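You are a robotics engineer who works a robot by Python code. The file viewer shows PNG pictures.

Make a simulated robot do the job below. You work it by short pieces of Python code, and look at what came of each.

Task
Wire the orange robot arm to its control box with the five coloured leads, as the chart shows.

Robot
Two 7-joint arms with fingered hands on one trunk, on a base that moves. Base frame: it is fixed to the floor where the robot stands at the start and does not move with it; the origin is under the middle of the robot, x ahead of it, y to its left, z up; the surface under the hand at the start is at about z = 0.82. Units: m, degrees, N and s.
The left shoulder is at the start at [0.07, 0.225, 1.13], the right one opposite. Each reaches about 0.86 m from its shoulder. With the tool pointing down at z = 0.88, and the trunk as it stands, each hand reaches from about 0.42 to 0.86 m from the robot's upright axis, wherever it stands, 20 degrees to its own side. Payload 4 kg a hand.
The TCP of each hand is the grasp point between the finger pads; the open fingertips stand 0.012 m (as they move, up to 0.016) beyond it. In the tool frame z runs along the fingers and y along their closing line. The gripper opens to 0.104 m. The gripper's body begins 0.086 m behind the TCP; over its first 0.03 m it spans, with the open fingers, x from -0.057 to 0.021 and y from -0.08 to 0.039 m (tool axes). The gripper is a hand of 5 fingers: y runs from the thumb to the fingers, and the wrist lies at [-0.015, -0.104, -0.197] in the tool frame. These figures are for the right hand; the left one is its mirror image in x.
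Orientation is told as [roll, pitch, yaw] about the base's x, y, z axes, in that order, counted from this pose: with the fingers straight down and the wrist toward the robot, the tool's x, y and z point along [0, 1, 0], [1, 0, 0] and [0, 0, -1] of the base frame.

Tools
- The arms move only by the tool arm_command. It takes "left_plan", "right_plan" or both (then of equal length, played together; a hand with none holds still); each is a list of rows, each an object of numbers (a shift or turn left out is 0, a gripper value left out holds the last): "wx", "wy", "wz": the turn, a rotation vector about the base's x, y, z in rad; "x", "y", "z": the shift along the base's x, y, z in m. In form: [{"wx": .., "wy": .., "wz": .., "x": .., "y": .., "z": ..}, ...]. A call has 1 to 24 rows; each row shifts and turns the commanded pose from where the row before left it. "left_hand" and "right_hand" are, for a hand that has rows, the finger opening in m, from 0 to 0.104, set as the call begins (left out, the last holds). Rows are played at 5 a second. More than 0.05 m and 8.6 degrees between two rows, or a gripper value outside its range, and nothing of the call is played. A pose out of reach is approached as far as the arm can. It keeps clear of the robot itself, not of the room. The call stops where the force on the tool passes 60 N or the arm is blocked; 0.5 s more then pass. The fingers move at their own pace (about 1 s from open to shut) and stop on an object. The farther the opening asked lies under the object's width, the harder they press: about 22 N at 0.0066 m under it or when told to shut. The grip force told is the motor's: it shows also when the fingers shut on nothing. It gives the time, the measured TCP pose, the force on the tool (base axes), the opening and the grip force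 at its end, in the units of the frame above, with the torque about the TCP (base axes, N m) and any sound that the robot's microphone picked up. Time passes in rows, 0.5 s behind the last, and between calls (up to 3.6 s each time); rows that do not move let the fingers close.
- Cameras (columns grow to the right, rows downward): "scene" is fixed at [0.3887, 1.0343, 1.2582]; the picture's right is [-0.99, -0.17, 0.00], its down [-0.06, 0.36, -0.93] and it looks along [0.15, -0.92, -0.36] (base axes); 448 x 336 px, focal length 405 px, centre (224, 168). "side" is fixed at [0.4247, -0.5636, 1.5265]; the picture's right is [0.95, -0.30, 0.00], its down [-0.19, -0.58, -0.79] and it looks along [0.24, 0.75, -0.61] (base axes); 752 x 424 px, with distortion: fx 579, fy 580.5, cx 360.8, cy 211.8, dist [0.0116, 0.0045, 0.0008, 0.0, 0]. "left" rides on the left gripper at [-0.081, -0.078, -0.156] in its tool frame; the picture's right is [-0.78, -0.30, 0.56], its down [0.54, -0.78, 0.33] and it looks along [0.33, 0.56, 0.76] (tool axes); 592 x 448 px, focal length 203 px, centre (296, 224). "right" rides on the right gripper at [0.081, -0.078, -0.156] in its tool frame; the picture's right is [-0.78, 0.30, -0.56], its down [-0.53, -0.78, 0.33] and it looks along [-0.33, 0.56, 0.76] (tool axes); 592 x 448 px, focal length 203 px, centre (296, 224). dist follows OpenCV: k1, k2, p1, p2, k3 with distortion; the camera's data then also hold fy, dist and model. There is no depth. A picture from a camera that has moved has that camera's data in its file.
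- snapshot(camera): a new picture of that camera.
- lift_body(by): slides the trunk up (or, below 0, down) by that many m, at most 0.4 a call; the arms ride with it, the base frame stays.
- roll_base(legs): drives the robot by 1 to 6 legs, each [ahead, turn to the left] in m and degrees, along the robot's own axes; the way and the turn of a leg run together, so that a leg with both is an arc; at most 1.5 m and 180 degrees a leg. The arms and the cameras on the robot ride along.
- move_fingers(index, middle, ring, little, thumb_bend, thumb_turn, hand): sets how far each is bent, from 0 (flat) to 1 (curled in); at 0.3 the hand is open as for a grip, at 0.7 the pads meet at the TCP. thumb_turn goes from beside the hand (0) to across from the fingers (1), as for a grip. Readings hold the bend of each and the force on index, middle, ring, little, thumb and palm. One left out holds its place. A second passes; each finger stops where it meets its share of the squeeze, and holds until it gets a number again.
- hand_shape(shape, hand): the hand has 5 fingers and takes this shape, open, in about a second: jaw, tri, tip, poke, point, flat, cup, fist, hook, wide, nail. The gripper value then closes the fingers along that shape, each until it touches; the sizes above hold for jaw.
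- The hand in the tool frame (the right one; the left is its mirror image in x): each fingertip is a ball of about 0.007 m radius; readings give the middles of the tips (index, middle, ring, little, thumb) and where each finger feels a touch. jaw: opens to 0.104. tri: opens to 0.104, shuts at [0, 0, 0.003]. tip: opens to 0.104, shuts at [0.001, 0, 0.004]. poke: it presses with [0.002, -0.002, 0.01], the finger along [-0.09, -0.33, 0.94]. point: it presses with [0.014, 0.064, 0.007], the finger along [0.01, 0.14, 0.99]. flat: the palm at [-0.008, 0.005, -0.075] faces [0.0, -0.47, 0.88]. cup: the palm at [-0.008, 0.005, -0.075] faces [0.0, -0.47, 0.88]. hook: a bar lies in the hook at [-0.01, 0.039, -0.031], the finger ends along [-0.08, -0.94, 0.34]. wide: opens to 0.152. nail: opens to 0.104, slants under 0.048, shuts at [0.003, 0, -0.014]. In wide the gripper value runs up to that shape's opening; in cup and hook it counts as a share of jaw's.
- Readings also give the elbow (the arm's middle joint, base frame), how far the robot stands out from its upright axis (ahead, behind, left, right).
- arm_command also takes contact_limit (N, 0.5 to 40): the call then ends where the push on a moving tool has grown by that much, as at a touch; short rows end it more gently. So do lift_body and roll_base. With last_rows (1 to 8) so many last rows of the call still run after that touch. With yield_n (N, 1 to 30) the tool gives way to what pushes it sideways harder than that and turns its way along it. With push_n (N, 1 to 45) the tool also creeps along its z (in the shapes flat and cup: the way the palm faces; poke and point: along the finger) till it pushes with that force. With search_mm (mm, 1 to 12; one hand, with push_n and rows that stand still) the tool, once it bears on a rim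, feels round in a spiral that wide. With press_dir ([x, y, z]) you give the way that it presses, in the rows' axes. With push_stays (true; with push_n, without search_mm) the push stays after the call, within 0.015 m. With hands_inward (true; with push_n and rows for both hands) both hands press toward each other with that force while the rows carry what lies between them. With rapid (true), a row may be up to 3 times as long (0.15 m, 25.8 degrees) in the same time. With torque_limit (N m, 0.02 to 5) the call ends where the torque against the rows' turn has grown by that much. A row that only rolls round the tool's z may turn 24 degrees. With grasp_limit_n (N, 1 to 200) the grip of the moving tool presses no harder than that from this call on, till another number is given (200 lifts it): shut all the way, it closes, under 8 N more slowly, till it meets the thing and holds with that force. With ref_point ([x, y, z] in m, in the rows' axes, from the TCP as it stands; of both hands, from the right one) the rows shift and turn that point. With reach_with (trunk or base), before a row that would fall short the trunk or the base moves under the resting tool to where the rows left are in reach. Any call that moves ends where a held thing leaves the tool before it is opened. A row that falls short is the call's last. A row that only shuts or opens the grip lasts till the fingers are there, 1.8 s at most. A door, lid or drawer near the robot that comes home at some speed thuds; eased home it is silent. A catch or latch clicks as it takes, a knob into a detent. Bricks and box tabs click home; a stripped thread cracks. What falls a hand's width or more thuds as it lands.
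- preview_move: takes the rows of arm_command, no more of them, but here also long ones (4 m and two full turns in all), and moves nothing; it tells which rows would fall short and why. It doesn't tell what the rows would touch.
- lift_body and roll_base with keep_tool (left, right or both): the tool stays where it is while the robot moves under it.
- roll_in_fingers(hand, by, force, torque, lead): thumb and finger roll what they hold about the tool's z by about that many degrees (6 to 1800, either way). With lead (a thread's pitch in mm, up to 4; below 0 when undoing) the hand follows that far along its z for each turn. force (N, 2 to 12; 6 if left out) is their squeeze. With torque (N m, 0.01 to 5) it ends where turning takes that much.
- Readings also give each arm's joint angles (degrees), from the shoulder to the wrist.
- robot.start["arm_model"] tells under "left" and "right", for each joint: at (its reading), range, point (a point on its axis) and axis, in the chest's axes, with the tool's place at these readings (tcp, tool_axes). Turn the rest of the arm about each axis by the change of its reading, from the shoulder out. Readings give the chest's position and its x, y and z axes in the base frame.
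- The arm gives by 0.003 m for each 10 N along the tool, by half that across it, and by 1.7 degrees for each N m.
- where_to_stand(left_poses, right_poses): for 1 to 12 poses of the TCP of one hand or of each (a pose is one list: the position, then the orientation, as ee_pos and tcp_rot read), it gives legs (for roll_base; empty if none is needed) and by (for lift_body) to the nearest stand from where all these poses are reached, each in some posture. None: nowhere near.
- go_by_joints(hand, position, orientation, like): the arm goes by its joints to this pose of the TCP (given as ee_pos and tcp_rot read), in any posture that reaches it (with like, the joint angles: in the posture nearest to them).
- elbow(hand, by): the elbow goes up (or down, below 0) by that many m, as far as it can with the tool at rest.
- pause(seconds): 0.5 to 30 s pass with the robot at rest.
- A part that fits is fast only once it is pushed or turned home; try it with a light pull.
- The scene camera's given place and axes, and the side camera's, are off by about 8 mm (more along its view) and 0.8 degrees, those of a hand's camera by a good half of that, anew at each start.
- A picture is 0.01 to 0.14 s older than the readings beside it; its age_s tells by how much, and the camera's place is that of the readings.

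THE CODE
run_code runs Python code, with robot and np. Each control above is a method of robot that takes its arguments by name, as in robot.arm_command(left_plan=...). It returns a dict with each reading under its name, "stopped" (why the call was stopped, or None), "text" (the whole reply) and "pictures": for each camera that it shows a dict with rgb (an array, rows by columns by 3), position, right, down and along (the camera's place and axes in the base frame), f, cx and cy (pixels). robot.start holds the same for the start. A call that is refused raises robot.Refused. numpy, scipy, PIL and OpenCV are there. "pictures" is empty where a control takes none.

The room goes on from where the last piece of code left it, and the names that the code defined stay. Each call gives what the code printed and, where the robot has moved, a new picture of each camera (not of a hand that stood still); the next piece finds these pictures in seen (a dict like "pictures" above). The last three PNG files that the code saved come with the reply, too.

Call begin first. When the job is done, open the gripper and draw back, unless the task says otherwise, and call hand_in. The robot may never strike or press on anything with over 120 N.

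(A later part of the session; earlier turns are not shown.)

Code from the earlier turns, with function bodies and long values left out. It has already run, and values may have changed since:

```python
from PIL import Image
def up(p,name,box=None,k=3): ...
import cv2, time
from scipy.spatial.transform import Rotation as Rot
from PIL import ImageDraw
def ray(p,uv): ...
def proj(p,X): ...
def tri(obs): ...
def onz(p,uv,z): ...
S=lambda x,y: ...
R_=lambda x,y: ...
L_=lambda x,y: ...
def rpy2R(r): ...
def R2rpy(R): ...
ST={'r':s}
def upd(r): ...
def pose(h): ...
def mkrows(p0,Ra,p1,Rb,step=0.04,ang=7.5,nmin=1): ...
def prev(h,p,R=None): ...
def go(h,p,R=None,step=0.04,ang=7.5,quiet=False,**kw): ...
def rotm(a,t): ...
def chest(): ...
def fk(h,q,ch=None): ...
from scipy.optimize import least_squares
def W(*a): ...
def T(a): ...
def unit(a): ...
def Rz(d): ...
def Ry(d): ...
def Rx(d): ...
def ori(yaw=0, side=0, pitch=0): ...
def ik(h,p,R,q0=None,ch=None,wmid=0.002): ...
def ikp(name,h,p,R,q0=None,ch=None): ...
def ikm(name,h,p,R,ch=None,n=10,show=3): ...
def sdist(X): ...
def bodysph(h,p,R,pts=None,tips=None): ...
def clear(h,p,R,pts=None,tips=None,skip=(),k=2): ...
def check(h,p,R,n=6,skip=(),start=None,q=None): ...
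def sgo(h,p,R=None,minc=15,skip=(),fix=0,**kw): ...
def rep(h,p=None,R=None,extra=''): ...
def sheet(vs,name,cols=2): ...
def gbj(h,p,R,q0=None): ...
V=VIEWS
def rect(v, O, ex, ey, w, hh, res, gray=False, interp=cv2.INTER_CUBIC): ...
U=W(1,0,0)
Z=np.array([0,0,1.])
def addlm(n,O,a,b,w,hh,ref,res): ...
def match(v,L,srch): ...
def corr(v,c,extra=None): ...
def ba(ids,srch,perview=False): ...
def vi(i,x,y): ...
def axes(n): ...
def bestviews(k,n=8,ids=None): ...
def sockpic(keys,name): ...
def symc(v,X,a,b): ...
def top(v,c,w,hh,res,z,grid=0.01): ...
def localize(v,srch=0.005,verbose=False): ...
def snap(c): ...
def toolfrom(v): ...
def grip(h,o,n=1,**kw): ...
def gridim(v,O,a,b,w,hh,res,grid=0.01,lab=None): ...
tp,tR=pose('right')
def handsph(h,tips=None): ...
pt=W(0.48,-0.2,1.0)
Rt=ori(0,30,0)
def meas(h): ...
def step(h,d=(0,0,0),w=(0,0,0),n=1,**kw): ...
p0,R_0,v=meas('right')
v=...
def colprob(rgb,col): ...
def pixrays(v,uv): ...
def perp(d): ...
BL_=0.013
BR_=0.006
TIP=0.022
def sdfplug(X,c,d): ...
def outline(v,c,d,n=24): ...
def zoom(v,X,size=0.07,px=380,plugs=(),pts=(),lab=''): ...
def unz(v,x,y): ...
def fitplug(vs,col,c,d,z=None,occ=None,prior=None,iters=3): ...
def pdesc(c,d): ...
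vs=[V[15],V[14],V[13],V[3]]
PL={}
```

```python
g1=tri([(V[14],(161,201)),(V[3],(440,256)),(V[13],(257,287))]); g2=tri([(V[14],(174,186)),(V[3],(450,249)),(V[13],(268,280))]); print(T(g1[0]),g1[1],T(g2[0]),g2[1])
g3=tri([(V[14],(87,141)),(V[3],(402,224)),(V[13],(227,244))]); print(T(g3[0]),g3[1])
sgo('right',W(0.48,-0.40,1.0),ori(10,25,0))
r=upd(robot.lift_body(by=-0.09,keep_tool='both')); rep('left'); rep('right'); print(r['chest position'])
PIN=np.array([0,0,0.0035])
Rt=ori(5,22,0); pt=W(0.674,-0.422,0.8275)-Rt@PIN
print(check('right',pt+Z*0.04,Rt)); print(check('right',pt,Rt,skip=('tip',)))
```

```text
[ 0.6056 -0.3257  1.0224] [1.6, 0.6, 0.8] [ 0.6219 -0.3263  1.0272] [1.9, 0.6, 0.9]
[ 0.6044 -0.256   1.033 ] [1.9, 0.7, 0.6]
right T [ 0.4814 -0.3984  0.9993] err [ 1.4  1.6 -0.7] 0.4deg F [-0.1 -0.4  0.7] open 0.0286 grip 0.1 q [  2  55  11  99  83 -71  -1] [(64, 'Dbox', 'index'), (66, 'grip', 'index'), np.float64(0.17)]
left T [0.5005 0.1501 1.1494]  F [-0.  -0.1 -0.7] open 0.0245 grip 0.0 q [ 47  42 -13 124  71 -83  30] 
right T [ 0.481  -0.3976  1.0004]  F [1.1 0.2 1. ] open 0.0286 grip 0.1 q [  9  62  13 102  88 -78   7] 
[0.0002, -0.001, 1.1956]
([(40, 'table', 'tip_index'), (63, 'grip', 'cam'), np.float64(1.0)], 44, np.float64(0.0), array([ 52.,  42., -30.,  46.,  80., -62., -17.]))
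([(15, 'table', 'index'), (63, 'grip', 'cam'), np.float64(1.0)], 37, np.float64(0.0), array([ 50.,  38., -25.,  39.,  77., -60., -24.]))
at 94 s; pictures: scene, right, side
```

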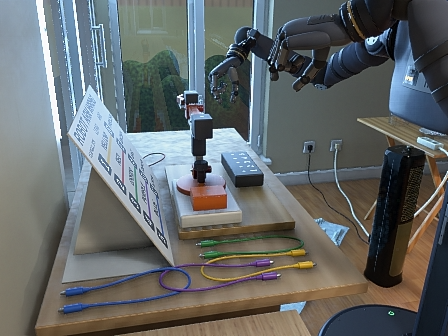

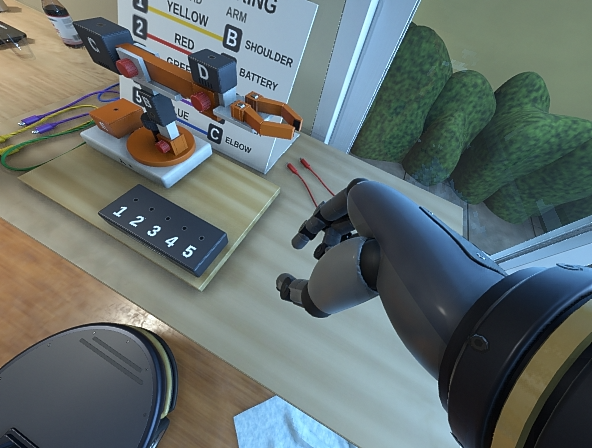

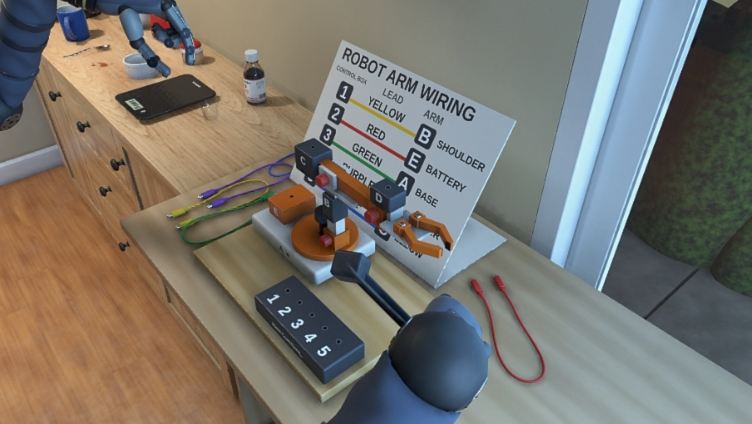

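```python
def here(h,use_cam=True):
    p,R=pose(h)
    if not use_cam: return p,R
    v=snap(h); p2,R2=toolfrom(v)
    if v['nlm']>=4: return p2,R2
    return 0.6*p2+0.4*p,R2
def servo(h,p,R,tol=0.0007,n=4,verbose=True):
    for i in range(n):
        p1,R1=here(h); e=p-p1; w=Rot.from_matrix(R@R1.T).as_rotvec()
        if np.linalg.norm(e)<tol and np.linalg.norm(w)<0.01: break
        if i==n-1: break
        step(h,e*(1 if i==0 else 0.8),w if np.linalg.norm(w)>0.004 else (0,0,0),n=max(1,int(np.ceil(np.linalg.norm(e)/0.02))))
    if verbose: print('servo',h,'left over mm',(T(e)*1000).round(1),'deg',np.degrees(np.linalg.norm(w)).round(1),'lm',V[-1]['nlm'])
    return p1,R1
def touch(h,dirv,dist,lim=2.5,st=0.001,**kw):
    n=min(24,int(np.ceil(dist/st))); r=step(h,np.array(dirv)*dist,n=n,contact_limit=lim,**kw); return r
def fin(h):
    r=ST['r']; print(h,'open',r[h+'_opening'],'grip',r[h+'_grip_force'],'ff',r[h+'_finger forces'],'tips',(np.array(r[h+'_fingertips'])[[0,4]]*1000).round(1).tolist(),'F',T(r[h+'_wrist_force']).round(1))
sgo('right',pt+Z*0.03,Rt)
servo('right',pt+Z*0.008,Rt)
r=touch('right',-Z,0.014); print(r['text'])
p,R=here('right'); print(T(p+R@PIN))
sheet([zoom(V[-1],p,0.1,500)],'a.png',1)
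```

```text
right T [ 0.6744 -0.4238  0.8599] err [ 0.3 -0.5 -0.8] 0.5deg F [ 0.6 -0.   0.2] open 0.0286 grip 0.1 q [ 50  37 -17  44  70 -66 -21] [(30, 'table', 'tip_index'), (63, 'grip', 'cam'), np.float64(1.0)]
servo right left over mm [-0.4 -0.4 -0.1] deg 0.2 lm 1
STOPPED: stopped in row 10 (right hand): the force on the tool changed by as much as was asked; the commanded pose now lies on the row's line, as far along as the tool got
time: 100.1
left_ee_pos: [0.4076, 0.3254, 1.1494]
left_tcp_rot: [-20.0, -20.0, -2.8]
left_wrist_force: [-1.6, 0.2, -0.8]
left_torque: [0.0, -0.01, 0.02]
left_opening: 0.0245
left_grip_force: 0.1
left_shape: tip
left_bend: [0.6, 0.93, 0.95, 0.96, 0.6, 1.0]
left_finger forces: [0.1, 0.0, 0.0, 0.0, 0.1, 0.0]
left_fingertips: [[0.0001, 0.0191, 0.0042], [0.009, -0.0041, -0.0477], [0.0244, -0.0074, -0.0557], [0.0353, -0.0075, -0.0617], [0.0004, -0.0211, 0.0036]]
left_joint angles: [46.8, 41.7, -13.0, 123.9, 70.6, -83.0, 29.9]
left_elbow: [0.0844, 0.5095, 1.0405]
right_ee_pos: [0.7841, -0.1417, 0.8327]
right_tcp_rot: [22.1, 0.0, 26.8]
right_wrist_force: [0.5, -0.9, 0.8]
right_torque: [-0.04, -0.02, 0.02]
right_opening: 0.0259
right_grip_force: 0.1
right_shape: tip
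right_bend: [0.6, 0.93, 0.95, 0.97, 0.61, 1.0]
right_finger forces: [0.0, 0.0, 0.0, 0.0, 1.4, 0.1]
right_fingertips: [[0.0008, 0.0203, 0.0038], [-0.0086, -0.0043, -0.048], [-0.0253, -0.0064, -0.056], [-0.0363, -0.0069, -0.0613], [-0.0001, -0.0205, 0.0029]]
right_touch: [-, -, -, -, [-0.0061, -0.0229, 0.0123]]
right_joint angles: [49.2, 35.6, -16.4, 39.0, 70.3, -63.0, -24.5]
right_elbow: [0.4184, -0.2764, 1.0344]
right joints allow a turn about the tool's z of: [90.0, -10.0]
trunk travel left (down, up): [-0.691, 0.249]
robot x, y, heading: [0.0007, -0.001, 21.8]
stands out: [0.722, 0.27, 0.52, 0.58]
chest position: [0.0002, 0.0011, 1.1971]
chest axes: [[0.9285, 0.3714, 0.0], [-0.3714, 0.9285, 0.0], [-0.0001, 0.0, 1.0]]
stopped in row 10 (right hand): the force on the tool changed by as much as was asked; the commanded pose now lies on the row's line, as far along as the tool got
[ 0.6741 -0.423   0.83  ]
at 100 s; pictures: scene, right, side, a.png
```

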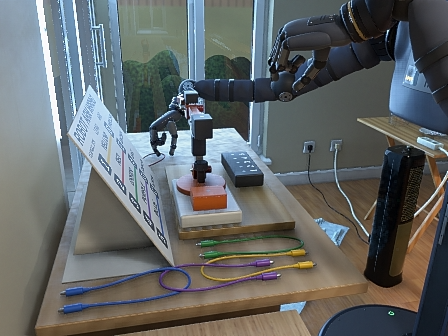

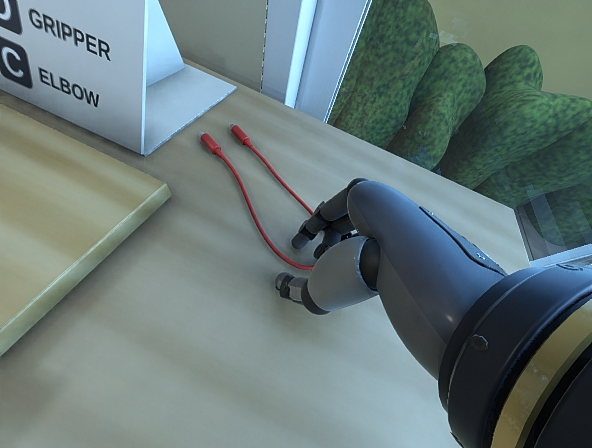

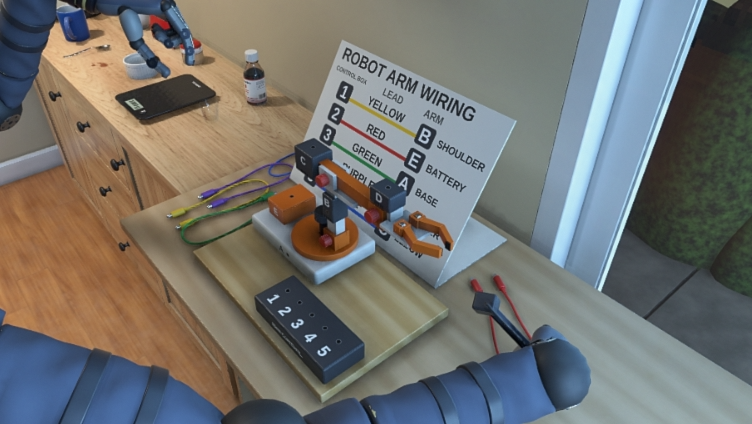

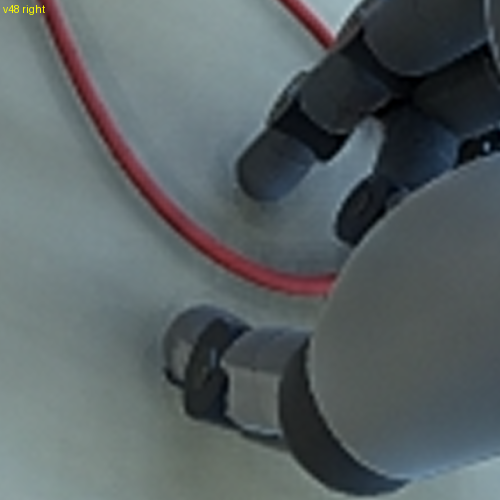

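```python
r=grip('right',0.0,2,grasp_limit_n=6); fin('right'); print(r.get('right_touch'))
step('right',Z*0.0005); fin('right')
a=snap('right')
r=step('right',W(-0.08,-0.01,0),n=8); fin('right'); rep('right')
b=snap('right')
sheet([zoom(a,a['tool'][0],0.1,500),zoom(b,b['tool'][0],0.1,500)],'a.png',2)
```

```text
right open 0.0 grip 6.2 ff [0.0, 0.0, 0.1, 0.1, 0.0, 0.0] tips [[0.8, 4.6, 4.3], [0.7, -5.9, 3.3]] F [-1.3  0.1  1.8]
None
right open 0.0 grip 3.8 ff [0.0, 0.1, 0.1, 0.1, 0.0, 0.0] tips [[2.2, 3.5, 5.2], [0.7, -5.9, 3.3]] F [-0.8 -0.2  0.1]
right open 0.0 grip 5.8 ff [0.0, 0.0, 0.1, 0.1, 0.1, 0.1] tips [[2.2, 3.5, 5.2], [0.1, -5.2, 2.5]] F [ 1.6 -1.2  1.2]
right T [ 0.5952 -0.4337  0.8326]  F [ 1.6 -1.2  1.2] open 0.0 grip 5.8 q [ 28  45  -9  66  74 -64 -14]
at 104 s; pictures: scene, right, side, a.png
```

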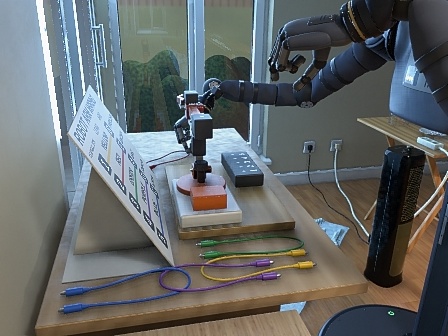

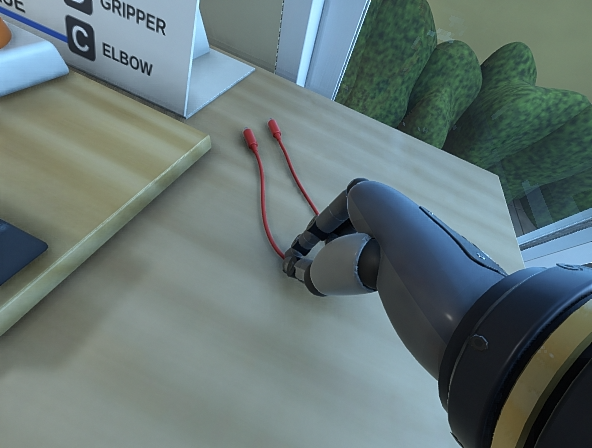

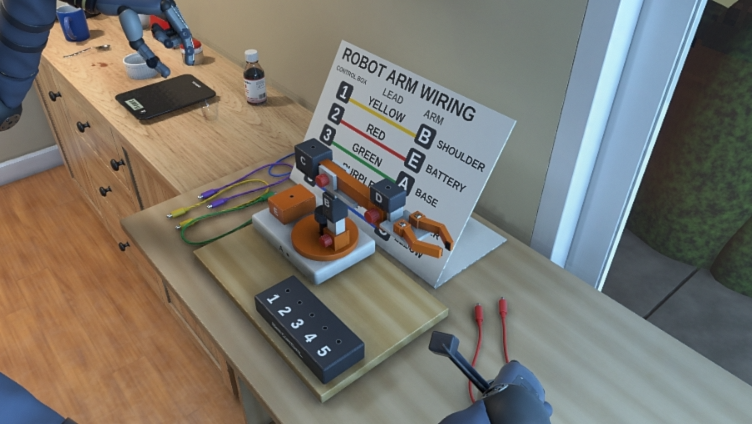

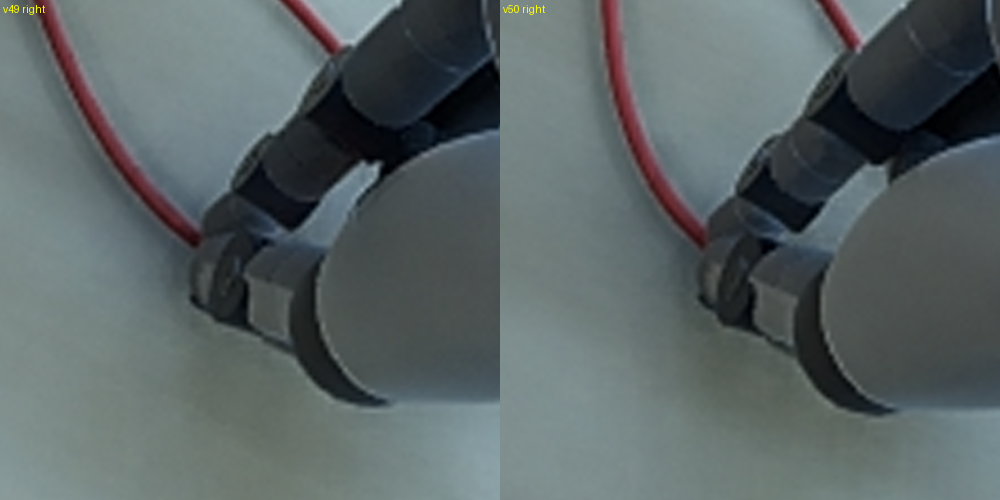

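```python
p,R=pose('right')
print(check('right',p+W(-0.165,-0.01,0),R,skip=('tip',)))
r=step('right',W(-0.08,-0.005,0),n=8,contact_limit=8); rep('right')
r=step('right',W(-0.085,-0.005,0),n=8,contact_limit=8); rep('right')
grip('right',0.026,2)
step('right',Z*0.04,n=2)
a=snap('right'); b=snap('side')
sheet([top(a,(0.53,-0.42),0.26,0.3,0.0005,0.824,0.02),top(b,(0.53,-0.42),0.26,0.3,0.0005,0.824,0.02)],'a.png',2)
```

```text
([(16, 'table', 'index'), (116, 'grip', 'cam'), np.float64(0.17)], 46, np.float64(0.0), array([-16.,  50.,  22.,  98.,  81., -63., -11.]))
right T [ 0.5154 -0.4377  0.8333]  F [0.1 0.3 0.3] open 0.0 grip 6.0 q [  7  53   2  84  80 -61  -9] 
right T [ 0.4306 -0.444   0.8334]  F [-1.3  0.4 -0.9] open 0.0 grip 6.0 q [-19  55  19  98  85 -58 -10]
at 114 s; pictures: scene, right, side, a.png
```

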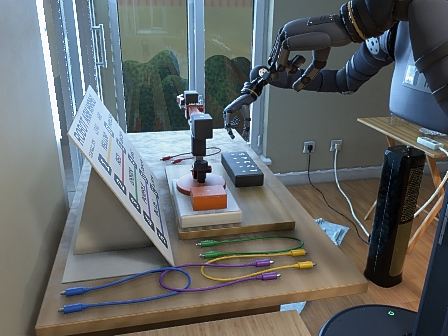

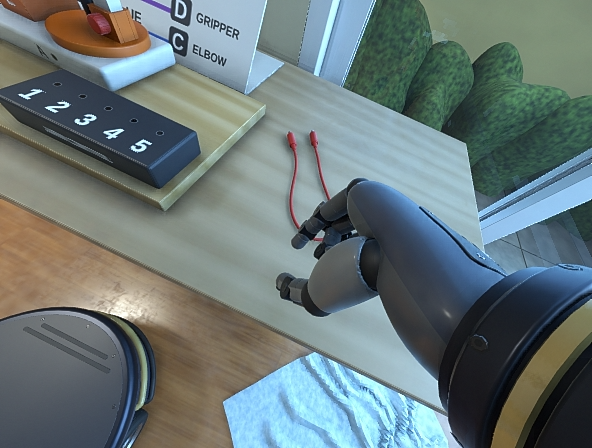

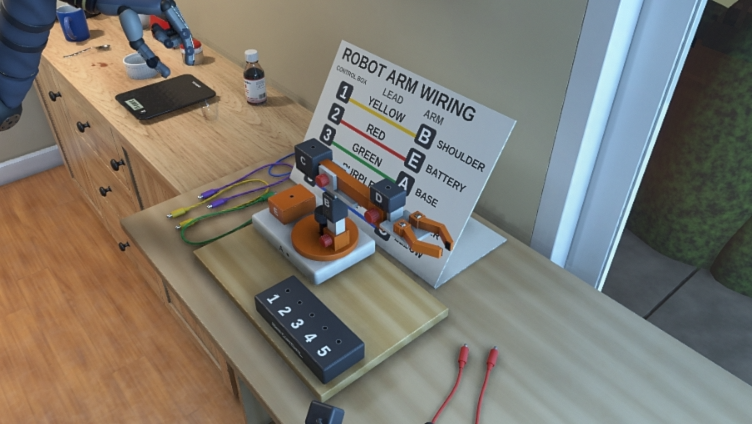

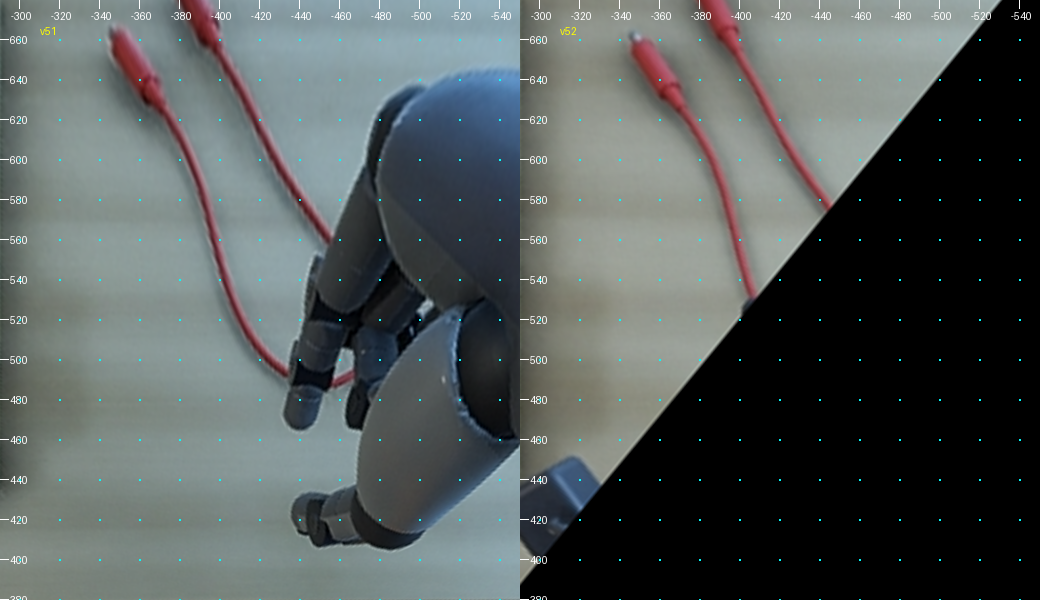

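```python
def sxh(h): return 1 if h=='right' else -1
def ptool(h,al): return np.array([sxh(h)*np.sin(np.radians(al)),0,np.cos(np.radians(al))])
def frame2(a1,a2,b1,b2):
    def F(a,b): a=unit(a); b=unit(b-a*(a@b)); return np.array([a,b,np.cross(a,b)]).T
    return F(b1,b2)@F(a1,a2).T
def pickR(h,d,al): 
    d=unit([d[0],d[1],0]); return frame2(ptool(h,al),np.array([0,0,1.]),d,-Z)
c,d,e=fitplug([a,b],'red',W(0.648,-0.355,0.826),W(0.87,0.5,0),z=0.826); print(pdesc(c,d),e); PL['R1']=(c,d)
Rt=pickR('right',d,-45); pt=c+Z*0.003-Rt@PIN
print(check('right',W(0.55,-0.42,0.93),Rt))
print(check('right',pt+Z*0.03,Rt,start=(W(0.55,-0.42,0.93),Rt)))
ikm('pick','right',pt,Rt)
print(clear('right',pt,Rt,skip=('tip',),k=4))
```

```text
c [ 0.6425 -0.359   0.8259] d [0.82  0.572 0.   ] az 34.9 el 0.0 0.13015230632610195
([(49, 'table', 'tip_thumb'), (147, 'cbox', 'tip_index'), np.float64(0.17)], 19, np.float64(0.0), array([  41.,   57.,  -26.,   61.,  115.,  -96., -148.]))
([(32, 'table', 'tip_index'), (41, 'grip', 'c_little'), np.float64(1.0)], 11, np.float64(0.0), array([  57.,   36.,  -34.,   29.,  102.,  -94., -161.]))
pick right q [ 65.  35. -75.  16. -43.  89.   9.] margin 14 elbow [ 0.33 -0.4   1.08] wrist [ 0.59 -0.52  0.98]
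pick right q [ 72.  20. 116.  16. 123. 100.  -4.] margin 14 elbow [ 0.35 -0.36  1.09] wrist [ 0.59 -0.52  0.98]
pick right q [  60.   32.  -30.   17.   96.  -94. -169.] margin 3 elbow [ 0.33 -0.39  1.07] wrist [ 0.59 -0.52  0.98]
[(10, 'table', 'index'), (56, 'board', 'index'), (68, 'grip', 'c_little'), (97, 'cbox', 'index')]
at 114 s; pictures: none, as the robot has not moved
```

```python
sgo('right',W(0.50,-0.42,0.93),ori(45,0,0))
r=upd(robot.lift_body(by=-0.07,keep_tool='both')); rep('left')
sgo('right',W(0.56,-0.40,0.92),Rt)
print(check('right',pt+Z*0.03,Rt)); print(prev('right',pt,Rt))
```

```text
right T [ 0.5002 -0.4211  0.928 ] err [ 0.2 -1.1 -2. ] 0.3deg F [-0.3  0.6 -0.5] open 0.0269 grip 0.1 q [ 18  63  -7  94  88 -75 -39] [(52, 'table', 'tip_index'), (150, 'cbox', 'tip_index'), np.float64(0.17)]
left T [0.4998 0.1485 1.1495]  F [-0.6  1.2 -0.2] open 0.0245 grip 0.1 q [ 61  40 -15 119  75 -90  34] 
right T [ 0.5613 -0.4014  0.9199] err [ 1.3 -1.4 -0.1] 0.2deg F [ 0.5  0.4 -0.2] open 0.0269 grip 0.1 q [  43   50  -10   65  103 -105 -136] [(58, 'grip', 'c_little'), (90, 'table', 'tip_thumb'), np.float64(0.83)]
([(32, 'table', 'tip_index'), (41, 'grip', 'c_little'), np.float64(1.0)], 20, np.float64(0.0), array([  60.,   42.,  -38.,   41.,  109.,  -94., -150.]))
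every row is in reach
right fingertips at the last pose, as now bent (base frame): [[0.712, -0.08, 0.828], [0.716, -0.118, 0.87], [0.721, -0.115, 0.887], [0.724, -0.112, 0.899], [0.746, -0.103, 0.828]]
at 121 s; pictures: scene, right, side
```

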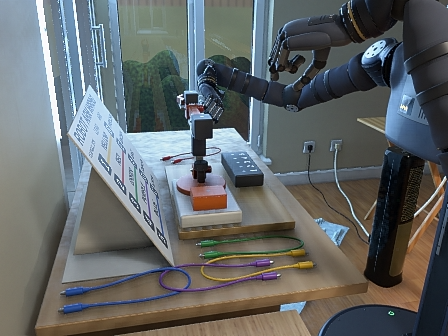

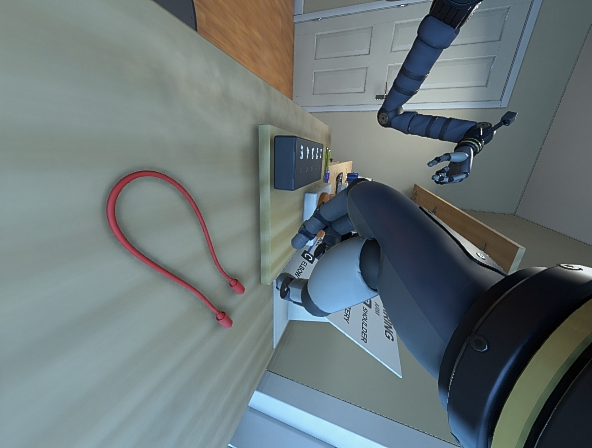

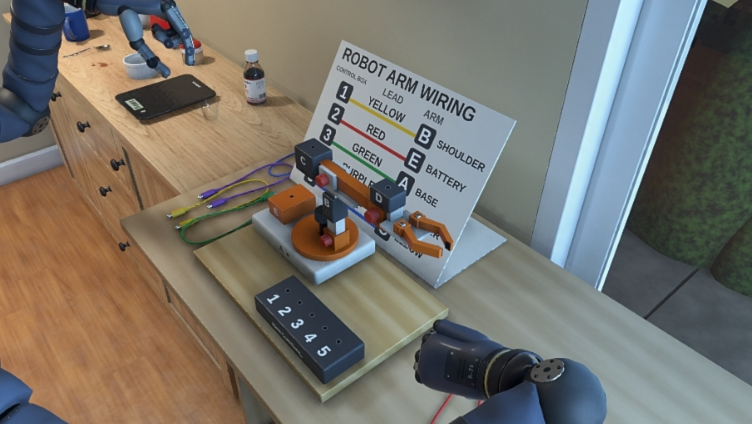

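```python
grip('right',0.023,1)
sgo('right',pt+Z*0.02,Rt,skip=('tip',))
servo('right',pt+Z*0.01,Rt)
a=V[-1]; b=snap('side')
c2,d2,e=fitplug([a,b],'red',c,d,z=0.826,occ=bodysph('right',*toolfrom(a))[:2]); print(pdesc(c2,d2),e)
r=touch('right',-Z,0.016); fin('right'); print(r.get('right_touch'))
p,R=here('right'); print('pinch',T(p+R@PIN),'plug in tool',(R.T@(c-p)*1000).round(1))
sheet([zoom(a,c,0.07,400,[(c2,d2)]),zoom(b,c,0.07,400,[(c2,d2)]),zoom(V[-1],c,0.07,400,[(c,d)])],'a.png',3)
```

```text
right T [ 0.6398 -0.359   0.8511] err [-0.6  1.4 -0.3] 0.2deg F [0.4 0.4 0.3] open 0.024 grip 0.0 q [  56   36  -19   40   92 -100 -150] [(30, 'table', 'index'), (50, 'grip', 'c_little'), np.float64(1.0)]
servo right left over mm [ 0.4 -0.  -0.5] deg 0.2 lm 0
c [ 0.643 -0.358  0.826] d [0.826 0.563 0.001] az 34.3 el 0.1 0.05179221280649542
STOPPED: stopped in row 14 (right hand): the force on the tool changed by as much as was asked; the commanded pose now lies on the row's line, as far along as the tool got
right open 0.0211 grip 0.1 ff [0.6, 0.1, 0.1, 0.1, 0.8, 0.0] tips [[-0.1, 19.3, 3.8], [-1.4, -19.8, 3.4]] F [0.2 0.8 1.2]
[[0.0029, 0.0206, 0.0133], None, None, None, [0.0032, -0.0227, 0.0128]]
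pinch [ 0.6431 -0.3588  0.8275] plug in tool [1.6 0.2 4.2]
at 127 s; pictures: scene, right, side, a.png
```

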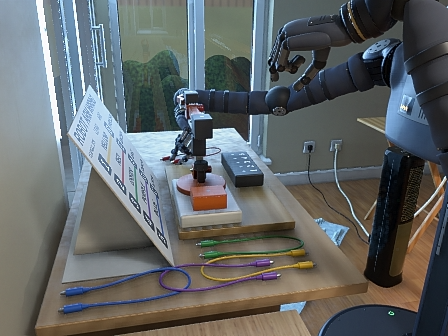

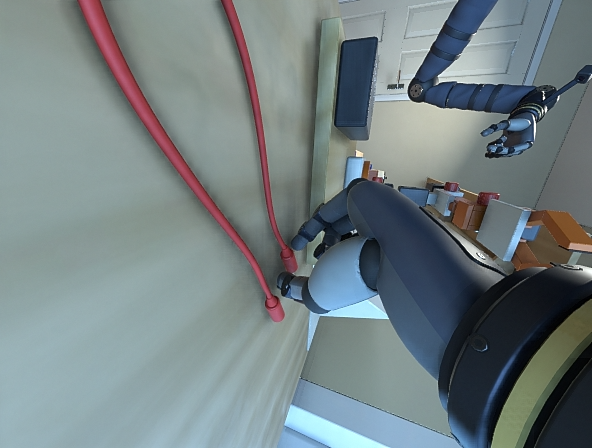

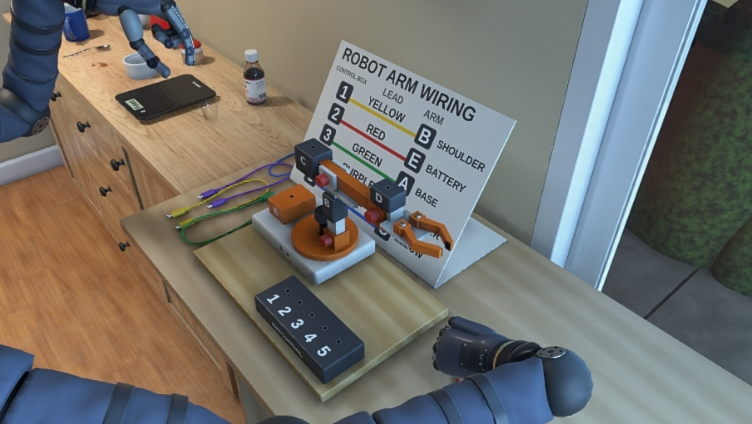

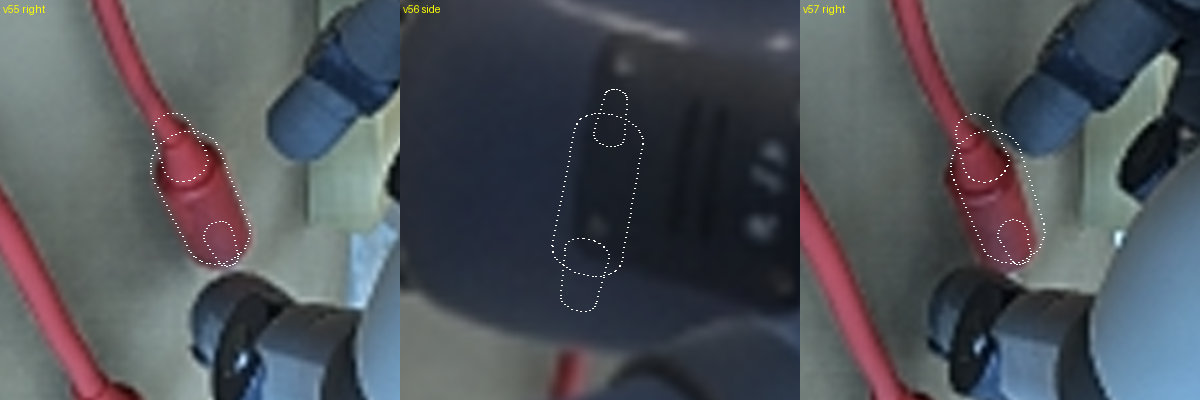

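```python
r=grip('right',0.0,3,grasp_limit_n=200); fin('right'); print(r.get('right_touch'))
a=snap('right')
r=step('right',Z*0.016,n=4); fin('right'); print(r.get('right_touch'))
b=snap('right')
r=step('right',W(-0.03,0,0.04),n=4); fin('right'); print(r.get('right_touch'))
c_=snap('right')
def pin(v): p,R=toolfrom(v); return p+R@PIN
sheet([zoom(x,pin(x),0.07,400) for x in(a,b,c_)],'a.png',3)
```

```text
right open 0.003 grip 22.3 ff [19.1, 0.1, 0.0, 0.1, 16.2, 0.0] tips [[1.8, 10.1, 5.4], [0.6, -9.9, 3.9]] F [0.  0.6 2.5]
[[0.0026, 0.0069, 0.0056], None, None, None, [0.0023, -0.0053, 0.0044]]
STOPPED: stopped in row 4 (right hand): the held thing left the tool; the commanded pose is now the measured one
right open 0.0001 grip 19.5 ff [0.0, 0.1, 0.0, 0.0, 0.0, 0.0] tips [[2.7, 1.9, 2.5], [-4.2, -3.6, 1.3]] F [ 0.1 -0.3  0.1]
None
right open 0.0001 grip 21.6 ff [0.0, 0.0, 0.0, 0.0, 0.0, 0.1] tips [[3.7, -10.3, -2.0], [-6.2, 5.0, -3.0]] F [-0.3  0.1 -0.3]
None
at 131 s; pictures: scene, right, side, a.png
```

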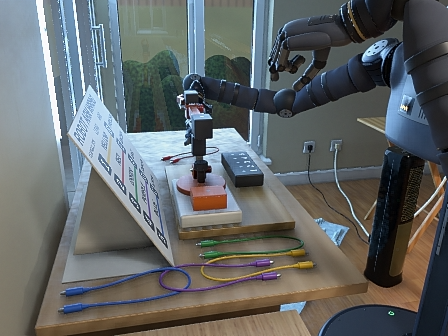

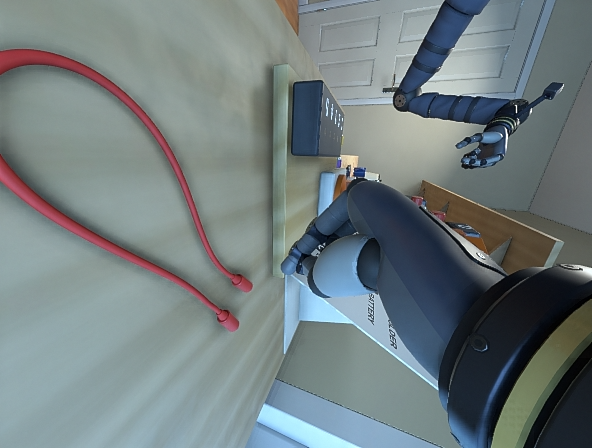

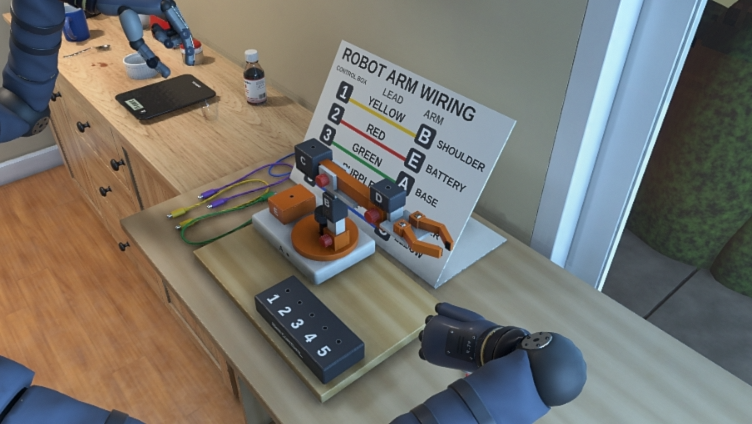

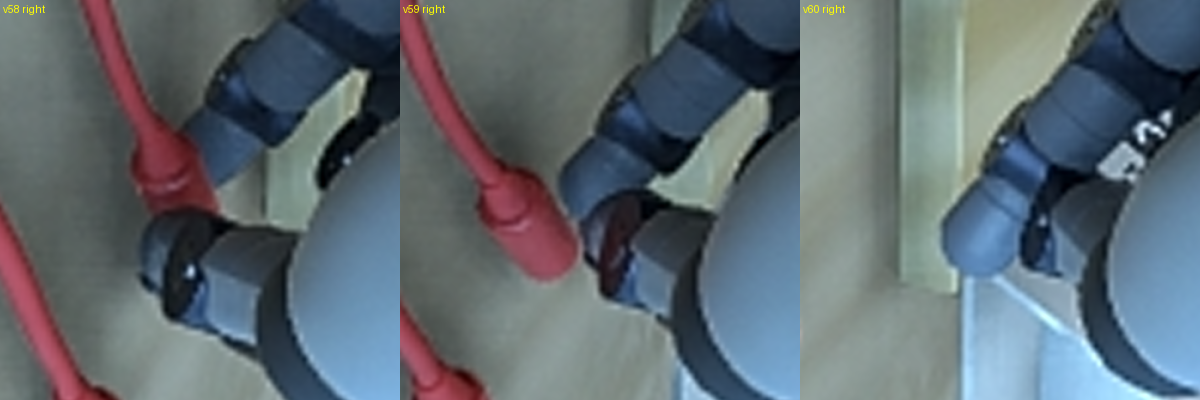

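```python
grip('right',0.03,3,grasp_limit_n=7); grip('right',0.023,2); fin('right')
def occ(v): return bodysph(v['cam'],*toolfrom(v))[:2]
sgo('right',pt+Z*0.015,Rt,skip=('tip',)); a=snap('right')
c,d,e=fitplug([a],'red',c,d,z=0.826,occ=occ(a)); print(pdesc(c,d),e)
Rt=pickR('right',d,-45); pt=c+Z*0.003-Rt@PIN
servo('right',pt+Z*0.006,Rt)
r=touch('right',-Z,0.012,lim=3); fin('right')
r=grip('right',0.0,3,grasp_limit_n=7); fin('right'); print(r.get('right_touch'))
a=snap('right'); p,R=toolfrom(a); print('pinch',T(p+R@PIN))
r=step('right',Z*0.012,n=4); fin('right'); print(r.get('right_touch'))
b=snap('right')
r=upd(robot.pause(seconds=3)); fin('right'); print(r.get('right_touch'))
c_=snap('right')
sheet([zoom(x,pin(x),0.07,400) for x in(a,b,c_)],'a.png',3)
```

```text
right open 0.0215 grip 0.1 ff [0.0, 0.1, 0.0, 0.0, 0.0, 0.0] tips [[0.5, 18.1, 4.3], [-0.1, -19.9, 2.8]] F [-0.2 -0.3  0.1]
right T [ 0.6425 -0.3603  0.8486] err [2.1 0.1 2.2] 0.3deg F [-0.3 -0.6 -0.1] open 0.0221 grip 0.1 q [  56   36  -18   38   91 -100 -151] [(25, 'table', 'index'), (54, 'grip', 'c_little'), np.float64(1.0)]
c [ 0.6456 -0.3683  0.8261] d [0.764 0.645 0.003] az 40.2 el 0.2 0.0503413500655229
servo right left over mm [-1.   0.   0.5] deg 0.4 lm 0
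STOPPED: stopped in row 9 (right hand): the force on the tool changed by as much as was asked; the commanded pose now lies on the row's line, as far along as the tool got
right open 0.0264 grip 0.1 ff [0.1, 0.1, 0.0, 0.1, 0.5, 0.0] tips [[0.9, 17.9, 2.4], [-0.1, -19.9, 2.8]] F [-0.1 -0.2  0.1]
right open 0.0039 grip 6.7 ff [8.0, 0.0, 0.1, 0.1, 6.0, 0.0] tips [[1.2, 11.3, 4.9], [0.7, -11.2, 3.1]] F [0.3 1.2 1.3]
[[0.0008, 0.0069, 0.0073], None, None, None, [0.0011, -0.0051, 0.0047]]
pinch [ 0.6444 -0.3679  0.8276]
right open 0.0063 grip 3.3 ff [3.5, 0.1, 0.0, 0.1, 3.2, 0.1] tips [[0.8, 11.7, 4.3], [0.9, -10.8, 3.1]] F [-0.2 -0.  -0.5]
[[0.001, 0.0066, 0.0051], None, None, None, [0.0024, -0.0056, 0.0036]]
right open 0.0063 grip 3.3 ff [3.6, 0.1, 0.0, 0.0, 3.3, 0.0] tips [[0.8, 11.7, 4.3], [0.9, -10.8, 3.1]] F [ 0.2 -0.3 -0.1]
[[0.0013, 0.0061, 0.0052], None, None, None, [0.0014, -0.0044, 0.0038]]
at 144 s; pictures: scene, right, side, a.png
```

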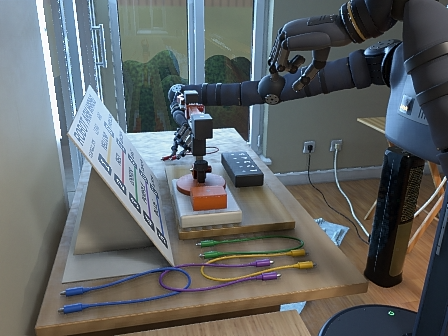

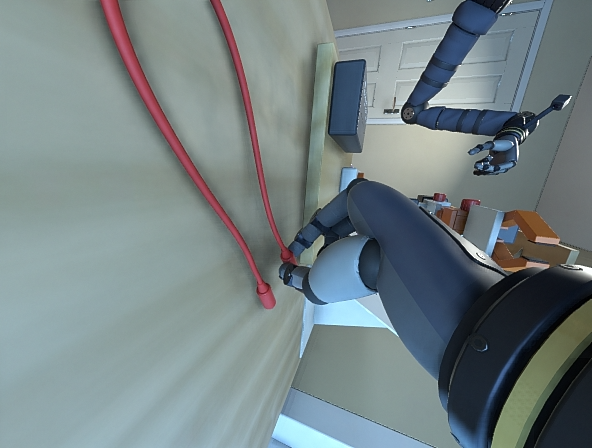

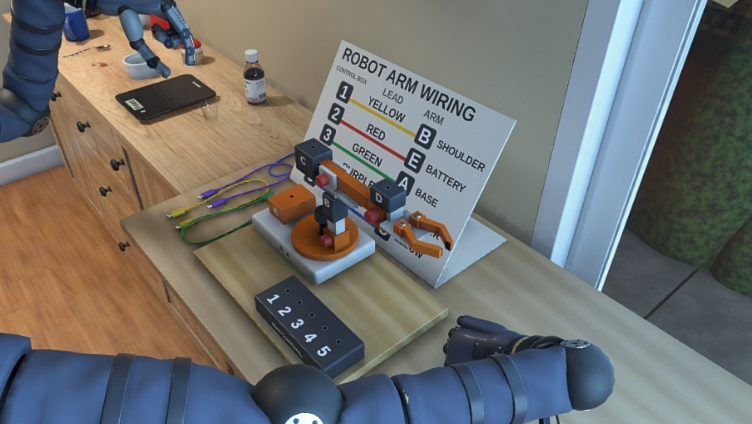

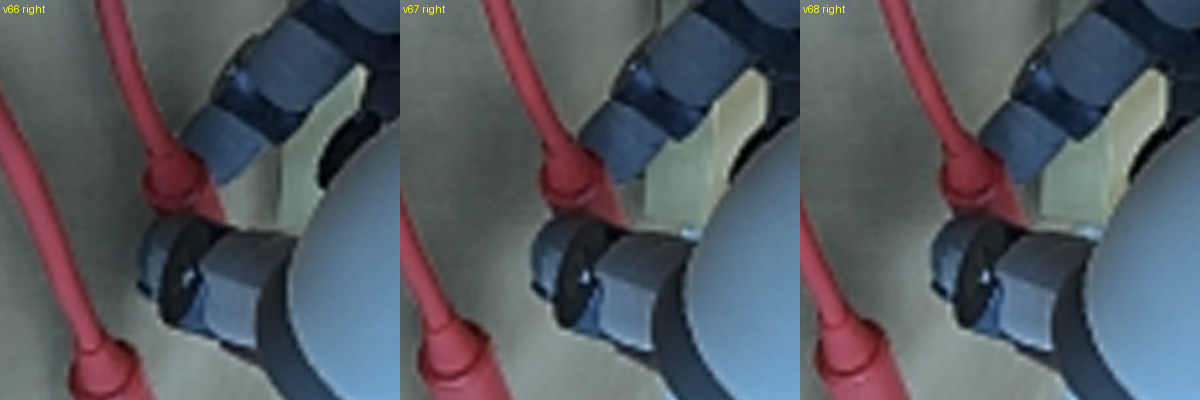

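```python
ims=[]
for dd in[(-0.02,0,0.025),(-0.04,0.01,0.025),(-0.04,0.02,0.02)]:
    r=step('right',W(dd),n=5); fin('right'); print(r.get('right_touch')); a=snap('right'); ims.append(zoom(a,pin(a),0.07,400))
    if r['stopped']: break
sheet(ims,'a.png',3)
```

```text
right open 0.0062 grip 3.6 ff [3.2, 0.0, 0.0, 0.1, 3.1, 0.1] tips [[1.4, 12.0, 4.8], [0.6, -10.0, 3.3]] F [-0.1  0.1 -0.3]
[[0.0006, 0.0069, 0.0055], None, None, None, [0.0016, -0.0038, 0.0043]]
right open 0.0038 grip 3.1 ff [3.2, 0.1, 0.1, 0.0, 2.9, 0.0] tips [[1.1, 11.0, 4.7], [0.2, -11.0, 3.1]] F [0.  0.6 0.2]
[[0.0012, 0.006, 0.0046], None, None, None, [0.0011, -0.0052, 0.0052]]
right open 0.0038 grip 3.2 ff [3.1, 0.0, 0.1, 0.1, 2.9, 0.0] tips [[1.1, 11.0, 4.7], [0.2, -11.0, 3.1]] F [0.4 0.1 0.1]
[[0.0011, 0.0061, 0.0047], None, None, None, [0.0022, -0.005, 0.0053]]
at 148 s; pictures: scene, right, side, a.png
```

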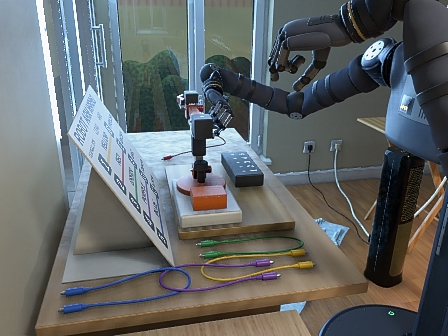

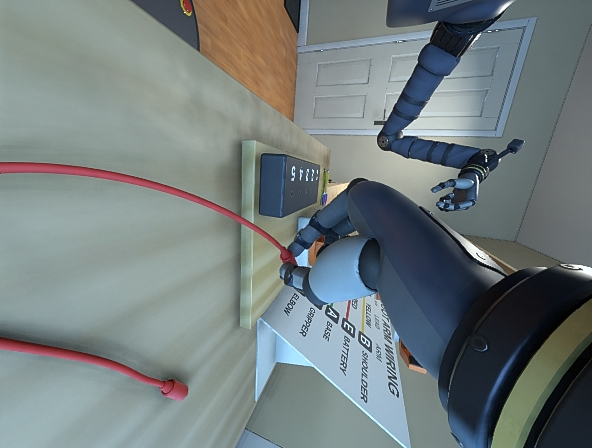

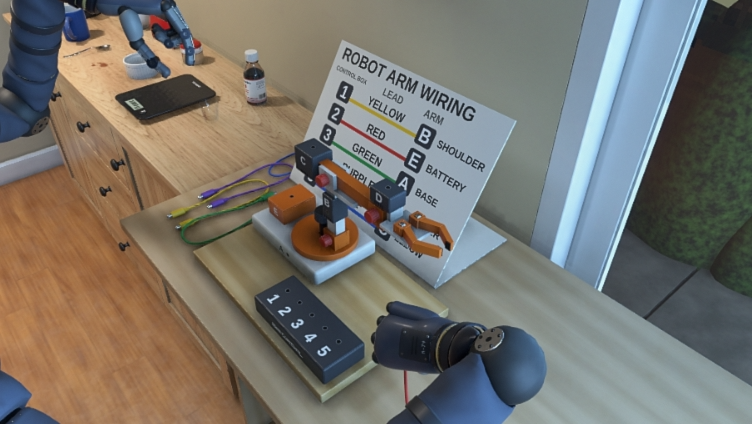

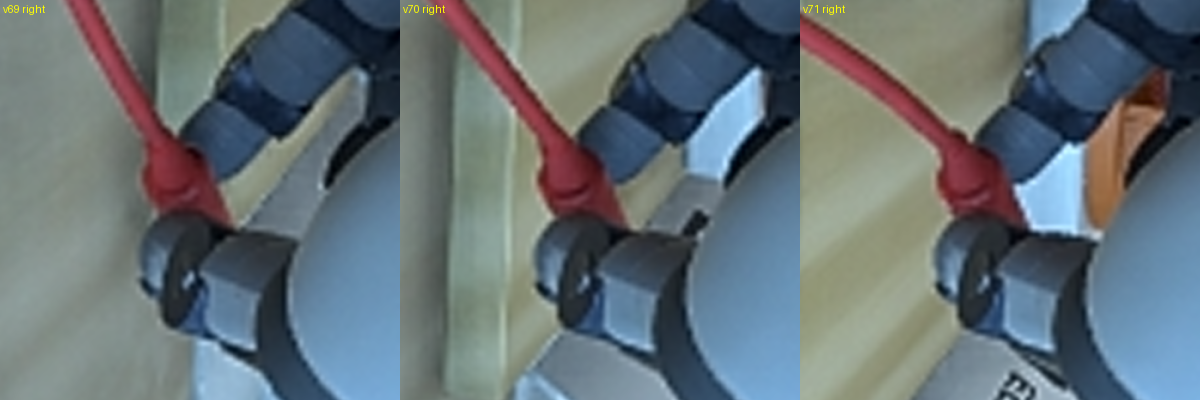

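```python
def insR(h,al,az,pt_=None):
    f=W(np.cos(np.radians(az)),np.sin(np.radians(az)),0)
    return frame2(ptool(h,al) if pt_ is None else pt_,np.array([0,0,1.]),-Z,f)
def slerp(Ra,Rb,t): return Rot.from_rotvec(Rot.from_matrix(Rb@Ra.T).as_rotvec()*t).as_matrix()@Ra
Ri=insR('right',-45,80); p0,Ra=pose('right'); p1=W(0.49,-0.27,0.95)
print(np.degrees(Rot.from_matrix(Ri@Ra.T).magnitude()),check('right',p1,Ri,n=10))
ims=[]
for t in(0.25,0.5,0.75,1):
    r=sgo('right',p0+(p1-p0)*t,slerp(Ra,Ri,t),ang=5); fin('right'); a=snap('right'); ims.append(zoom(a,pin(a),0.07,320))
    if r['stopped']: break
sheet(ims,'a.png',4)
```

```text
152.45119423590893 ([(27, 'grip', 'c_little'), (53, 'cbox', 'tip_index'), np.float64(0.4)], 21, np.float64(0.0), array([  0.,  74.,  -0., 123.,  79., -43.,  56.]))
right T [ 0.5303 -0.3222  0.921 ] err [ 0.5 -0.2 -0.8] 0.3deg F [ 0.5 -0.2 -0.8] open 0.0037 grip 3.5 q [ 28  48  -2  85 110 -89 -94] [(31, 'grip', 'c_little'), (53, 'cbox', 'tip_index'), np.float64(1.0)]
right open 0.0037 grip 3.5 ff [3.3, 0.1, 0.0, 0.0, 2.9, 0.0] tips [[1.1, 11.0, 4.7], [0.2, -11.0, 3.1]] F [ 0.5 -0.2 -0.8]
STOPPED: stopped in row 1 (right hand): the held thing left the tool; the commanded pose is now the measured one
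right T [ 0.5308 -0.3222  0.9212] err [ 14.2 -17.5 -10. ] 37.8deg F [0.5 0.7 0.5] open 0.0002 grip 4.3 q [ 28  48  -2  85 110 -89 -94] [(27, 'grip', 'c_little'), (53, 'cbox', 'tip_index'), np.float64(0.5)]
right open 0.0002 grip 4.3 ff [0.0, 0.0, 0.1, 0.1, 0.0, 0.0] tips [[1.1, 4.4, 4.2], [0.8, -6.8, 3.0]] F [0.5 0.7 0.5]
at 153 s; pictures: scene, right, side, a.png
```

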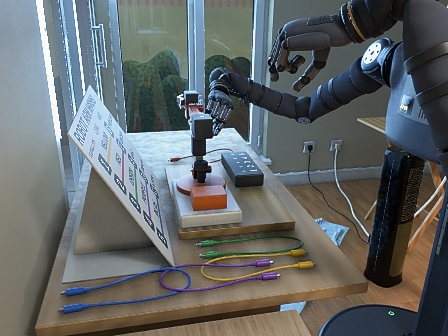

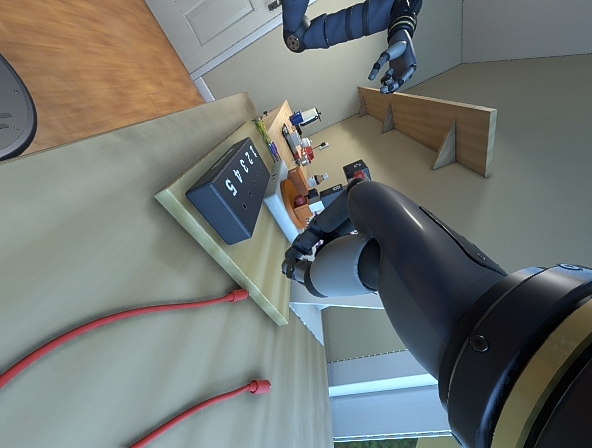

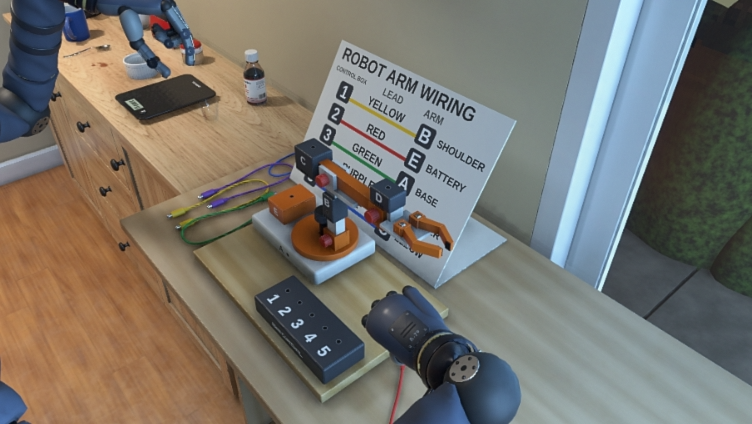

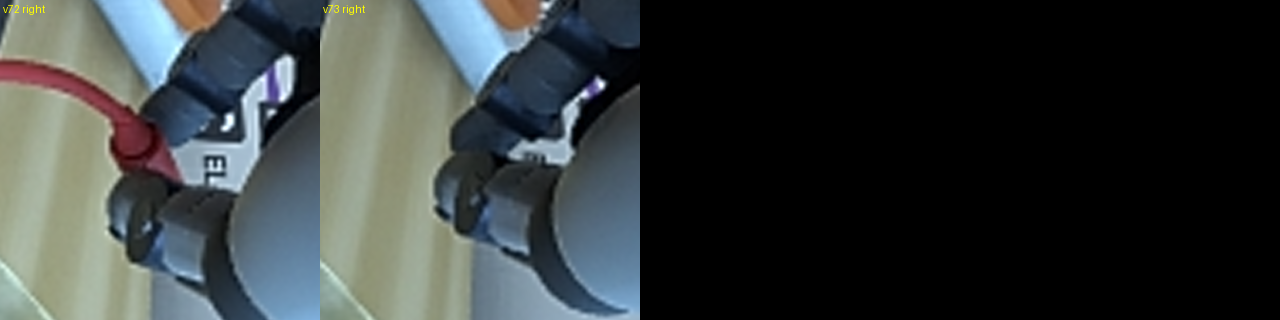

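```python
grip('right',0.03,2); upd(robot.hand_shape(shape='nail',hand='right')); r=grip('right',0.024,2); print(r['right_fingertips'])
sgo('right',W(0.50,-0.42,0.96),ori(20,15,0))
a=snap('right'); b=snap('side')
sheet([top(a,(0.55,-0.40),0.3,0.34,0.0005,0.824,0.02),top(b,(0.55,-0.40),0.3,0.34,0.0005,0.824,0.02)],'a.png',2)
```

```text
[[0.0026, 0.0181, -0.0148], [-0.0091, -0.0039, -0.0463], [-0.0252, -0.0063, -0.0549], [-0.0354, -0.008, -0.0622], [0.0018, -0.0207, -0.0147]]
right T [ 0.4985 -0.4191  0.9605] err [-1.5  0.9  0.5] 0.2deg F [ 0.   0.3 -0.1] open 0.0251 grip 0.1 q [ 25  70  -4  96  92 -79  -6] [(29, 'grip', 'c_little'), (65, 'cbox', 'tip_index'), np.float64(0.17)]
at 162 s; pictures: scene, right, side, a.png
```

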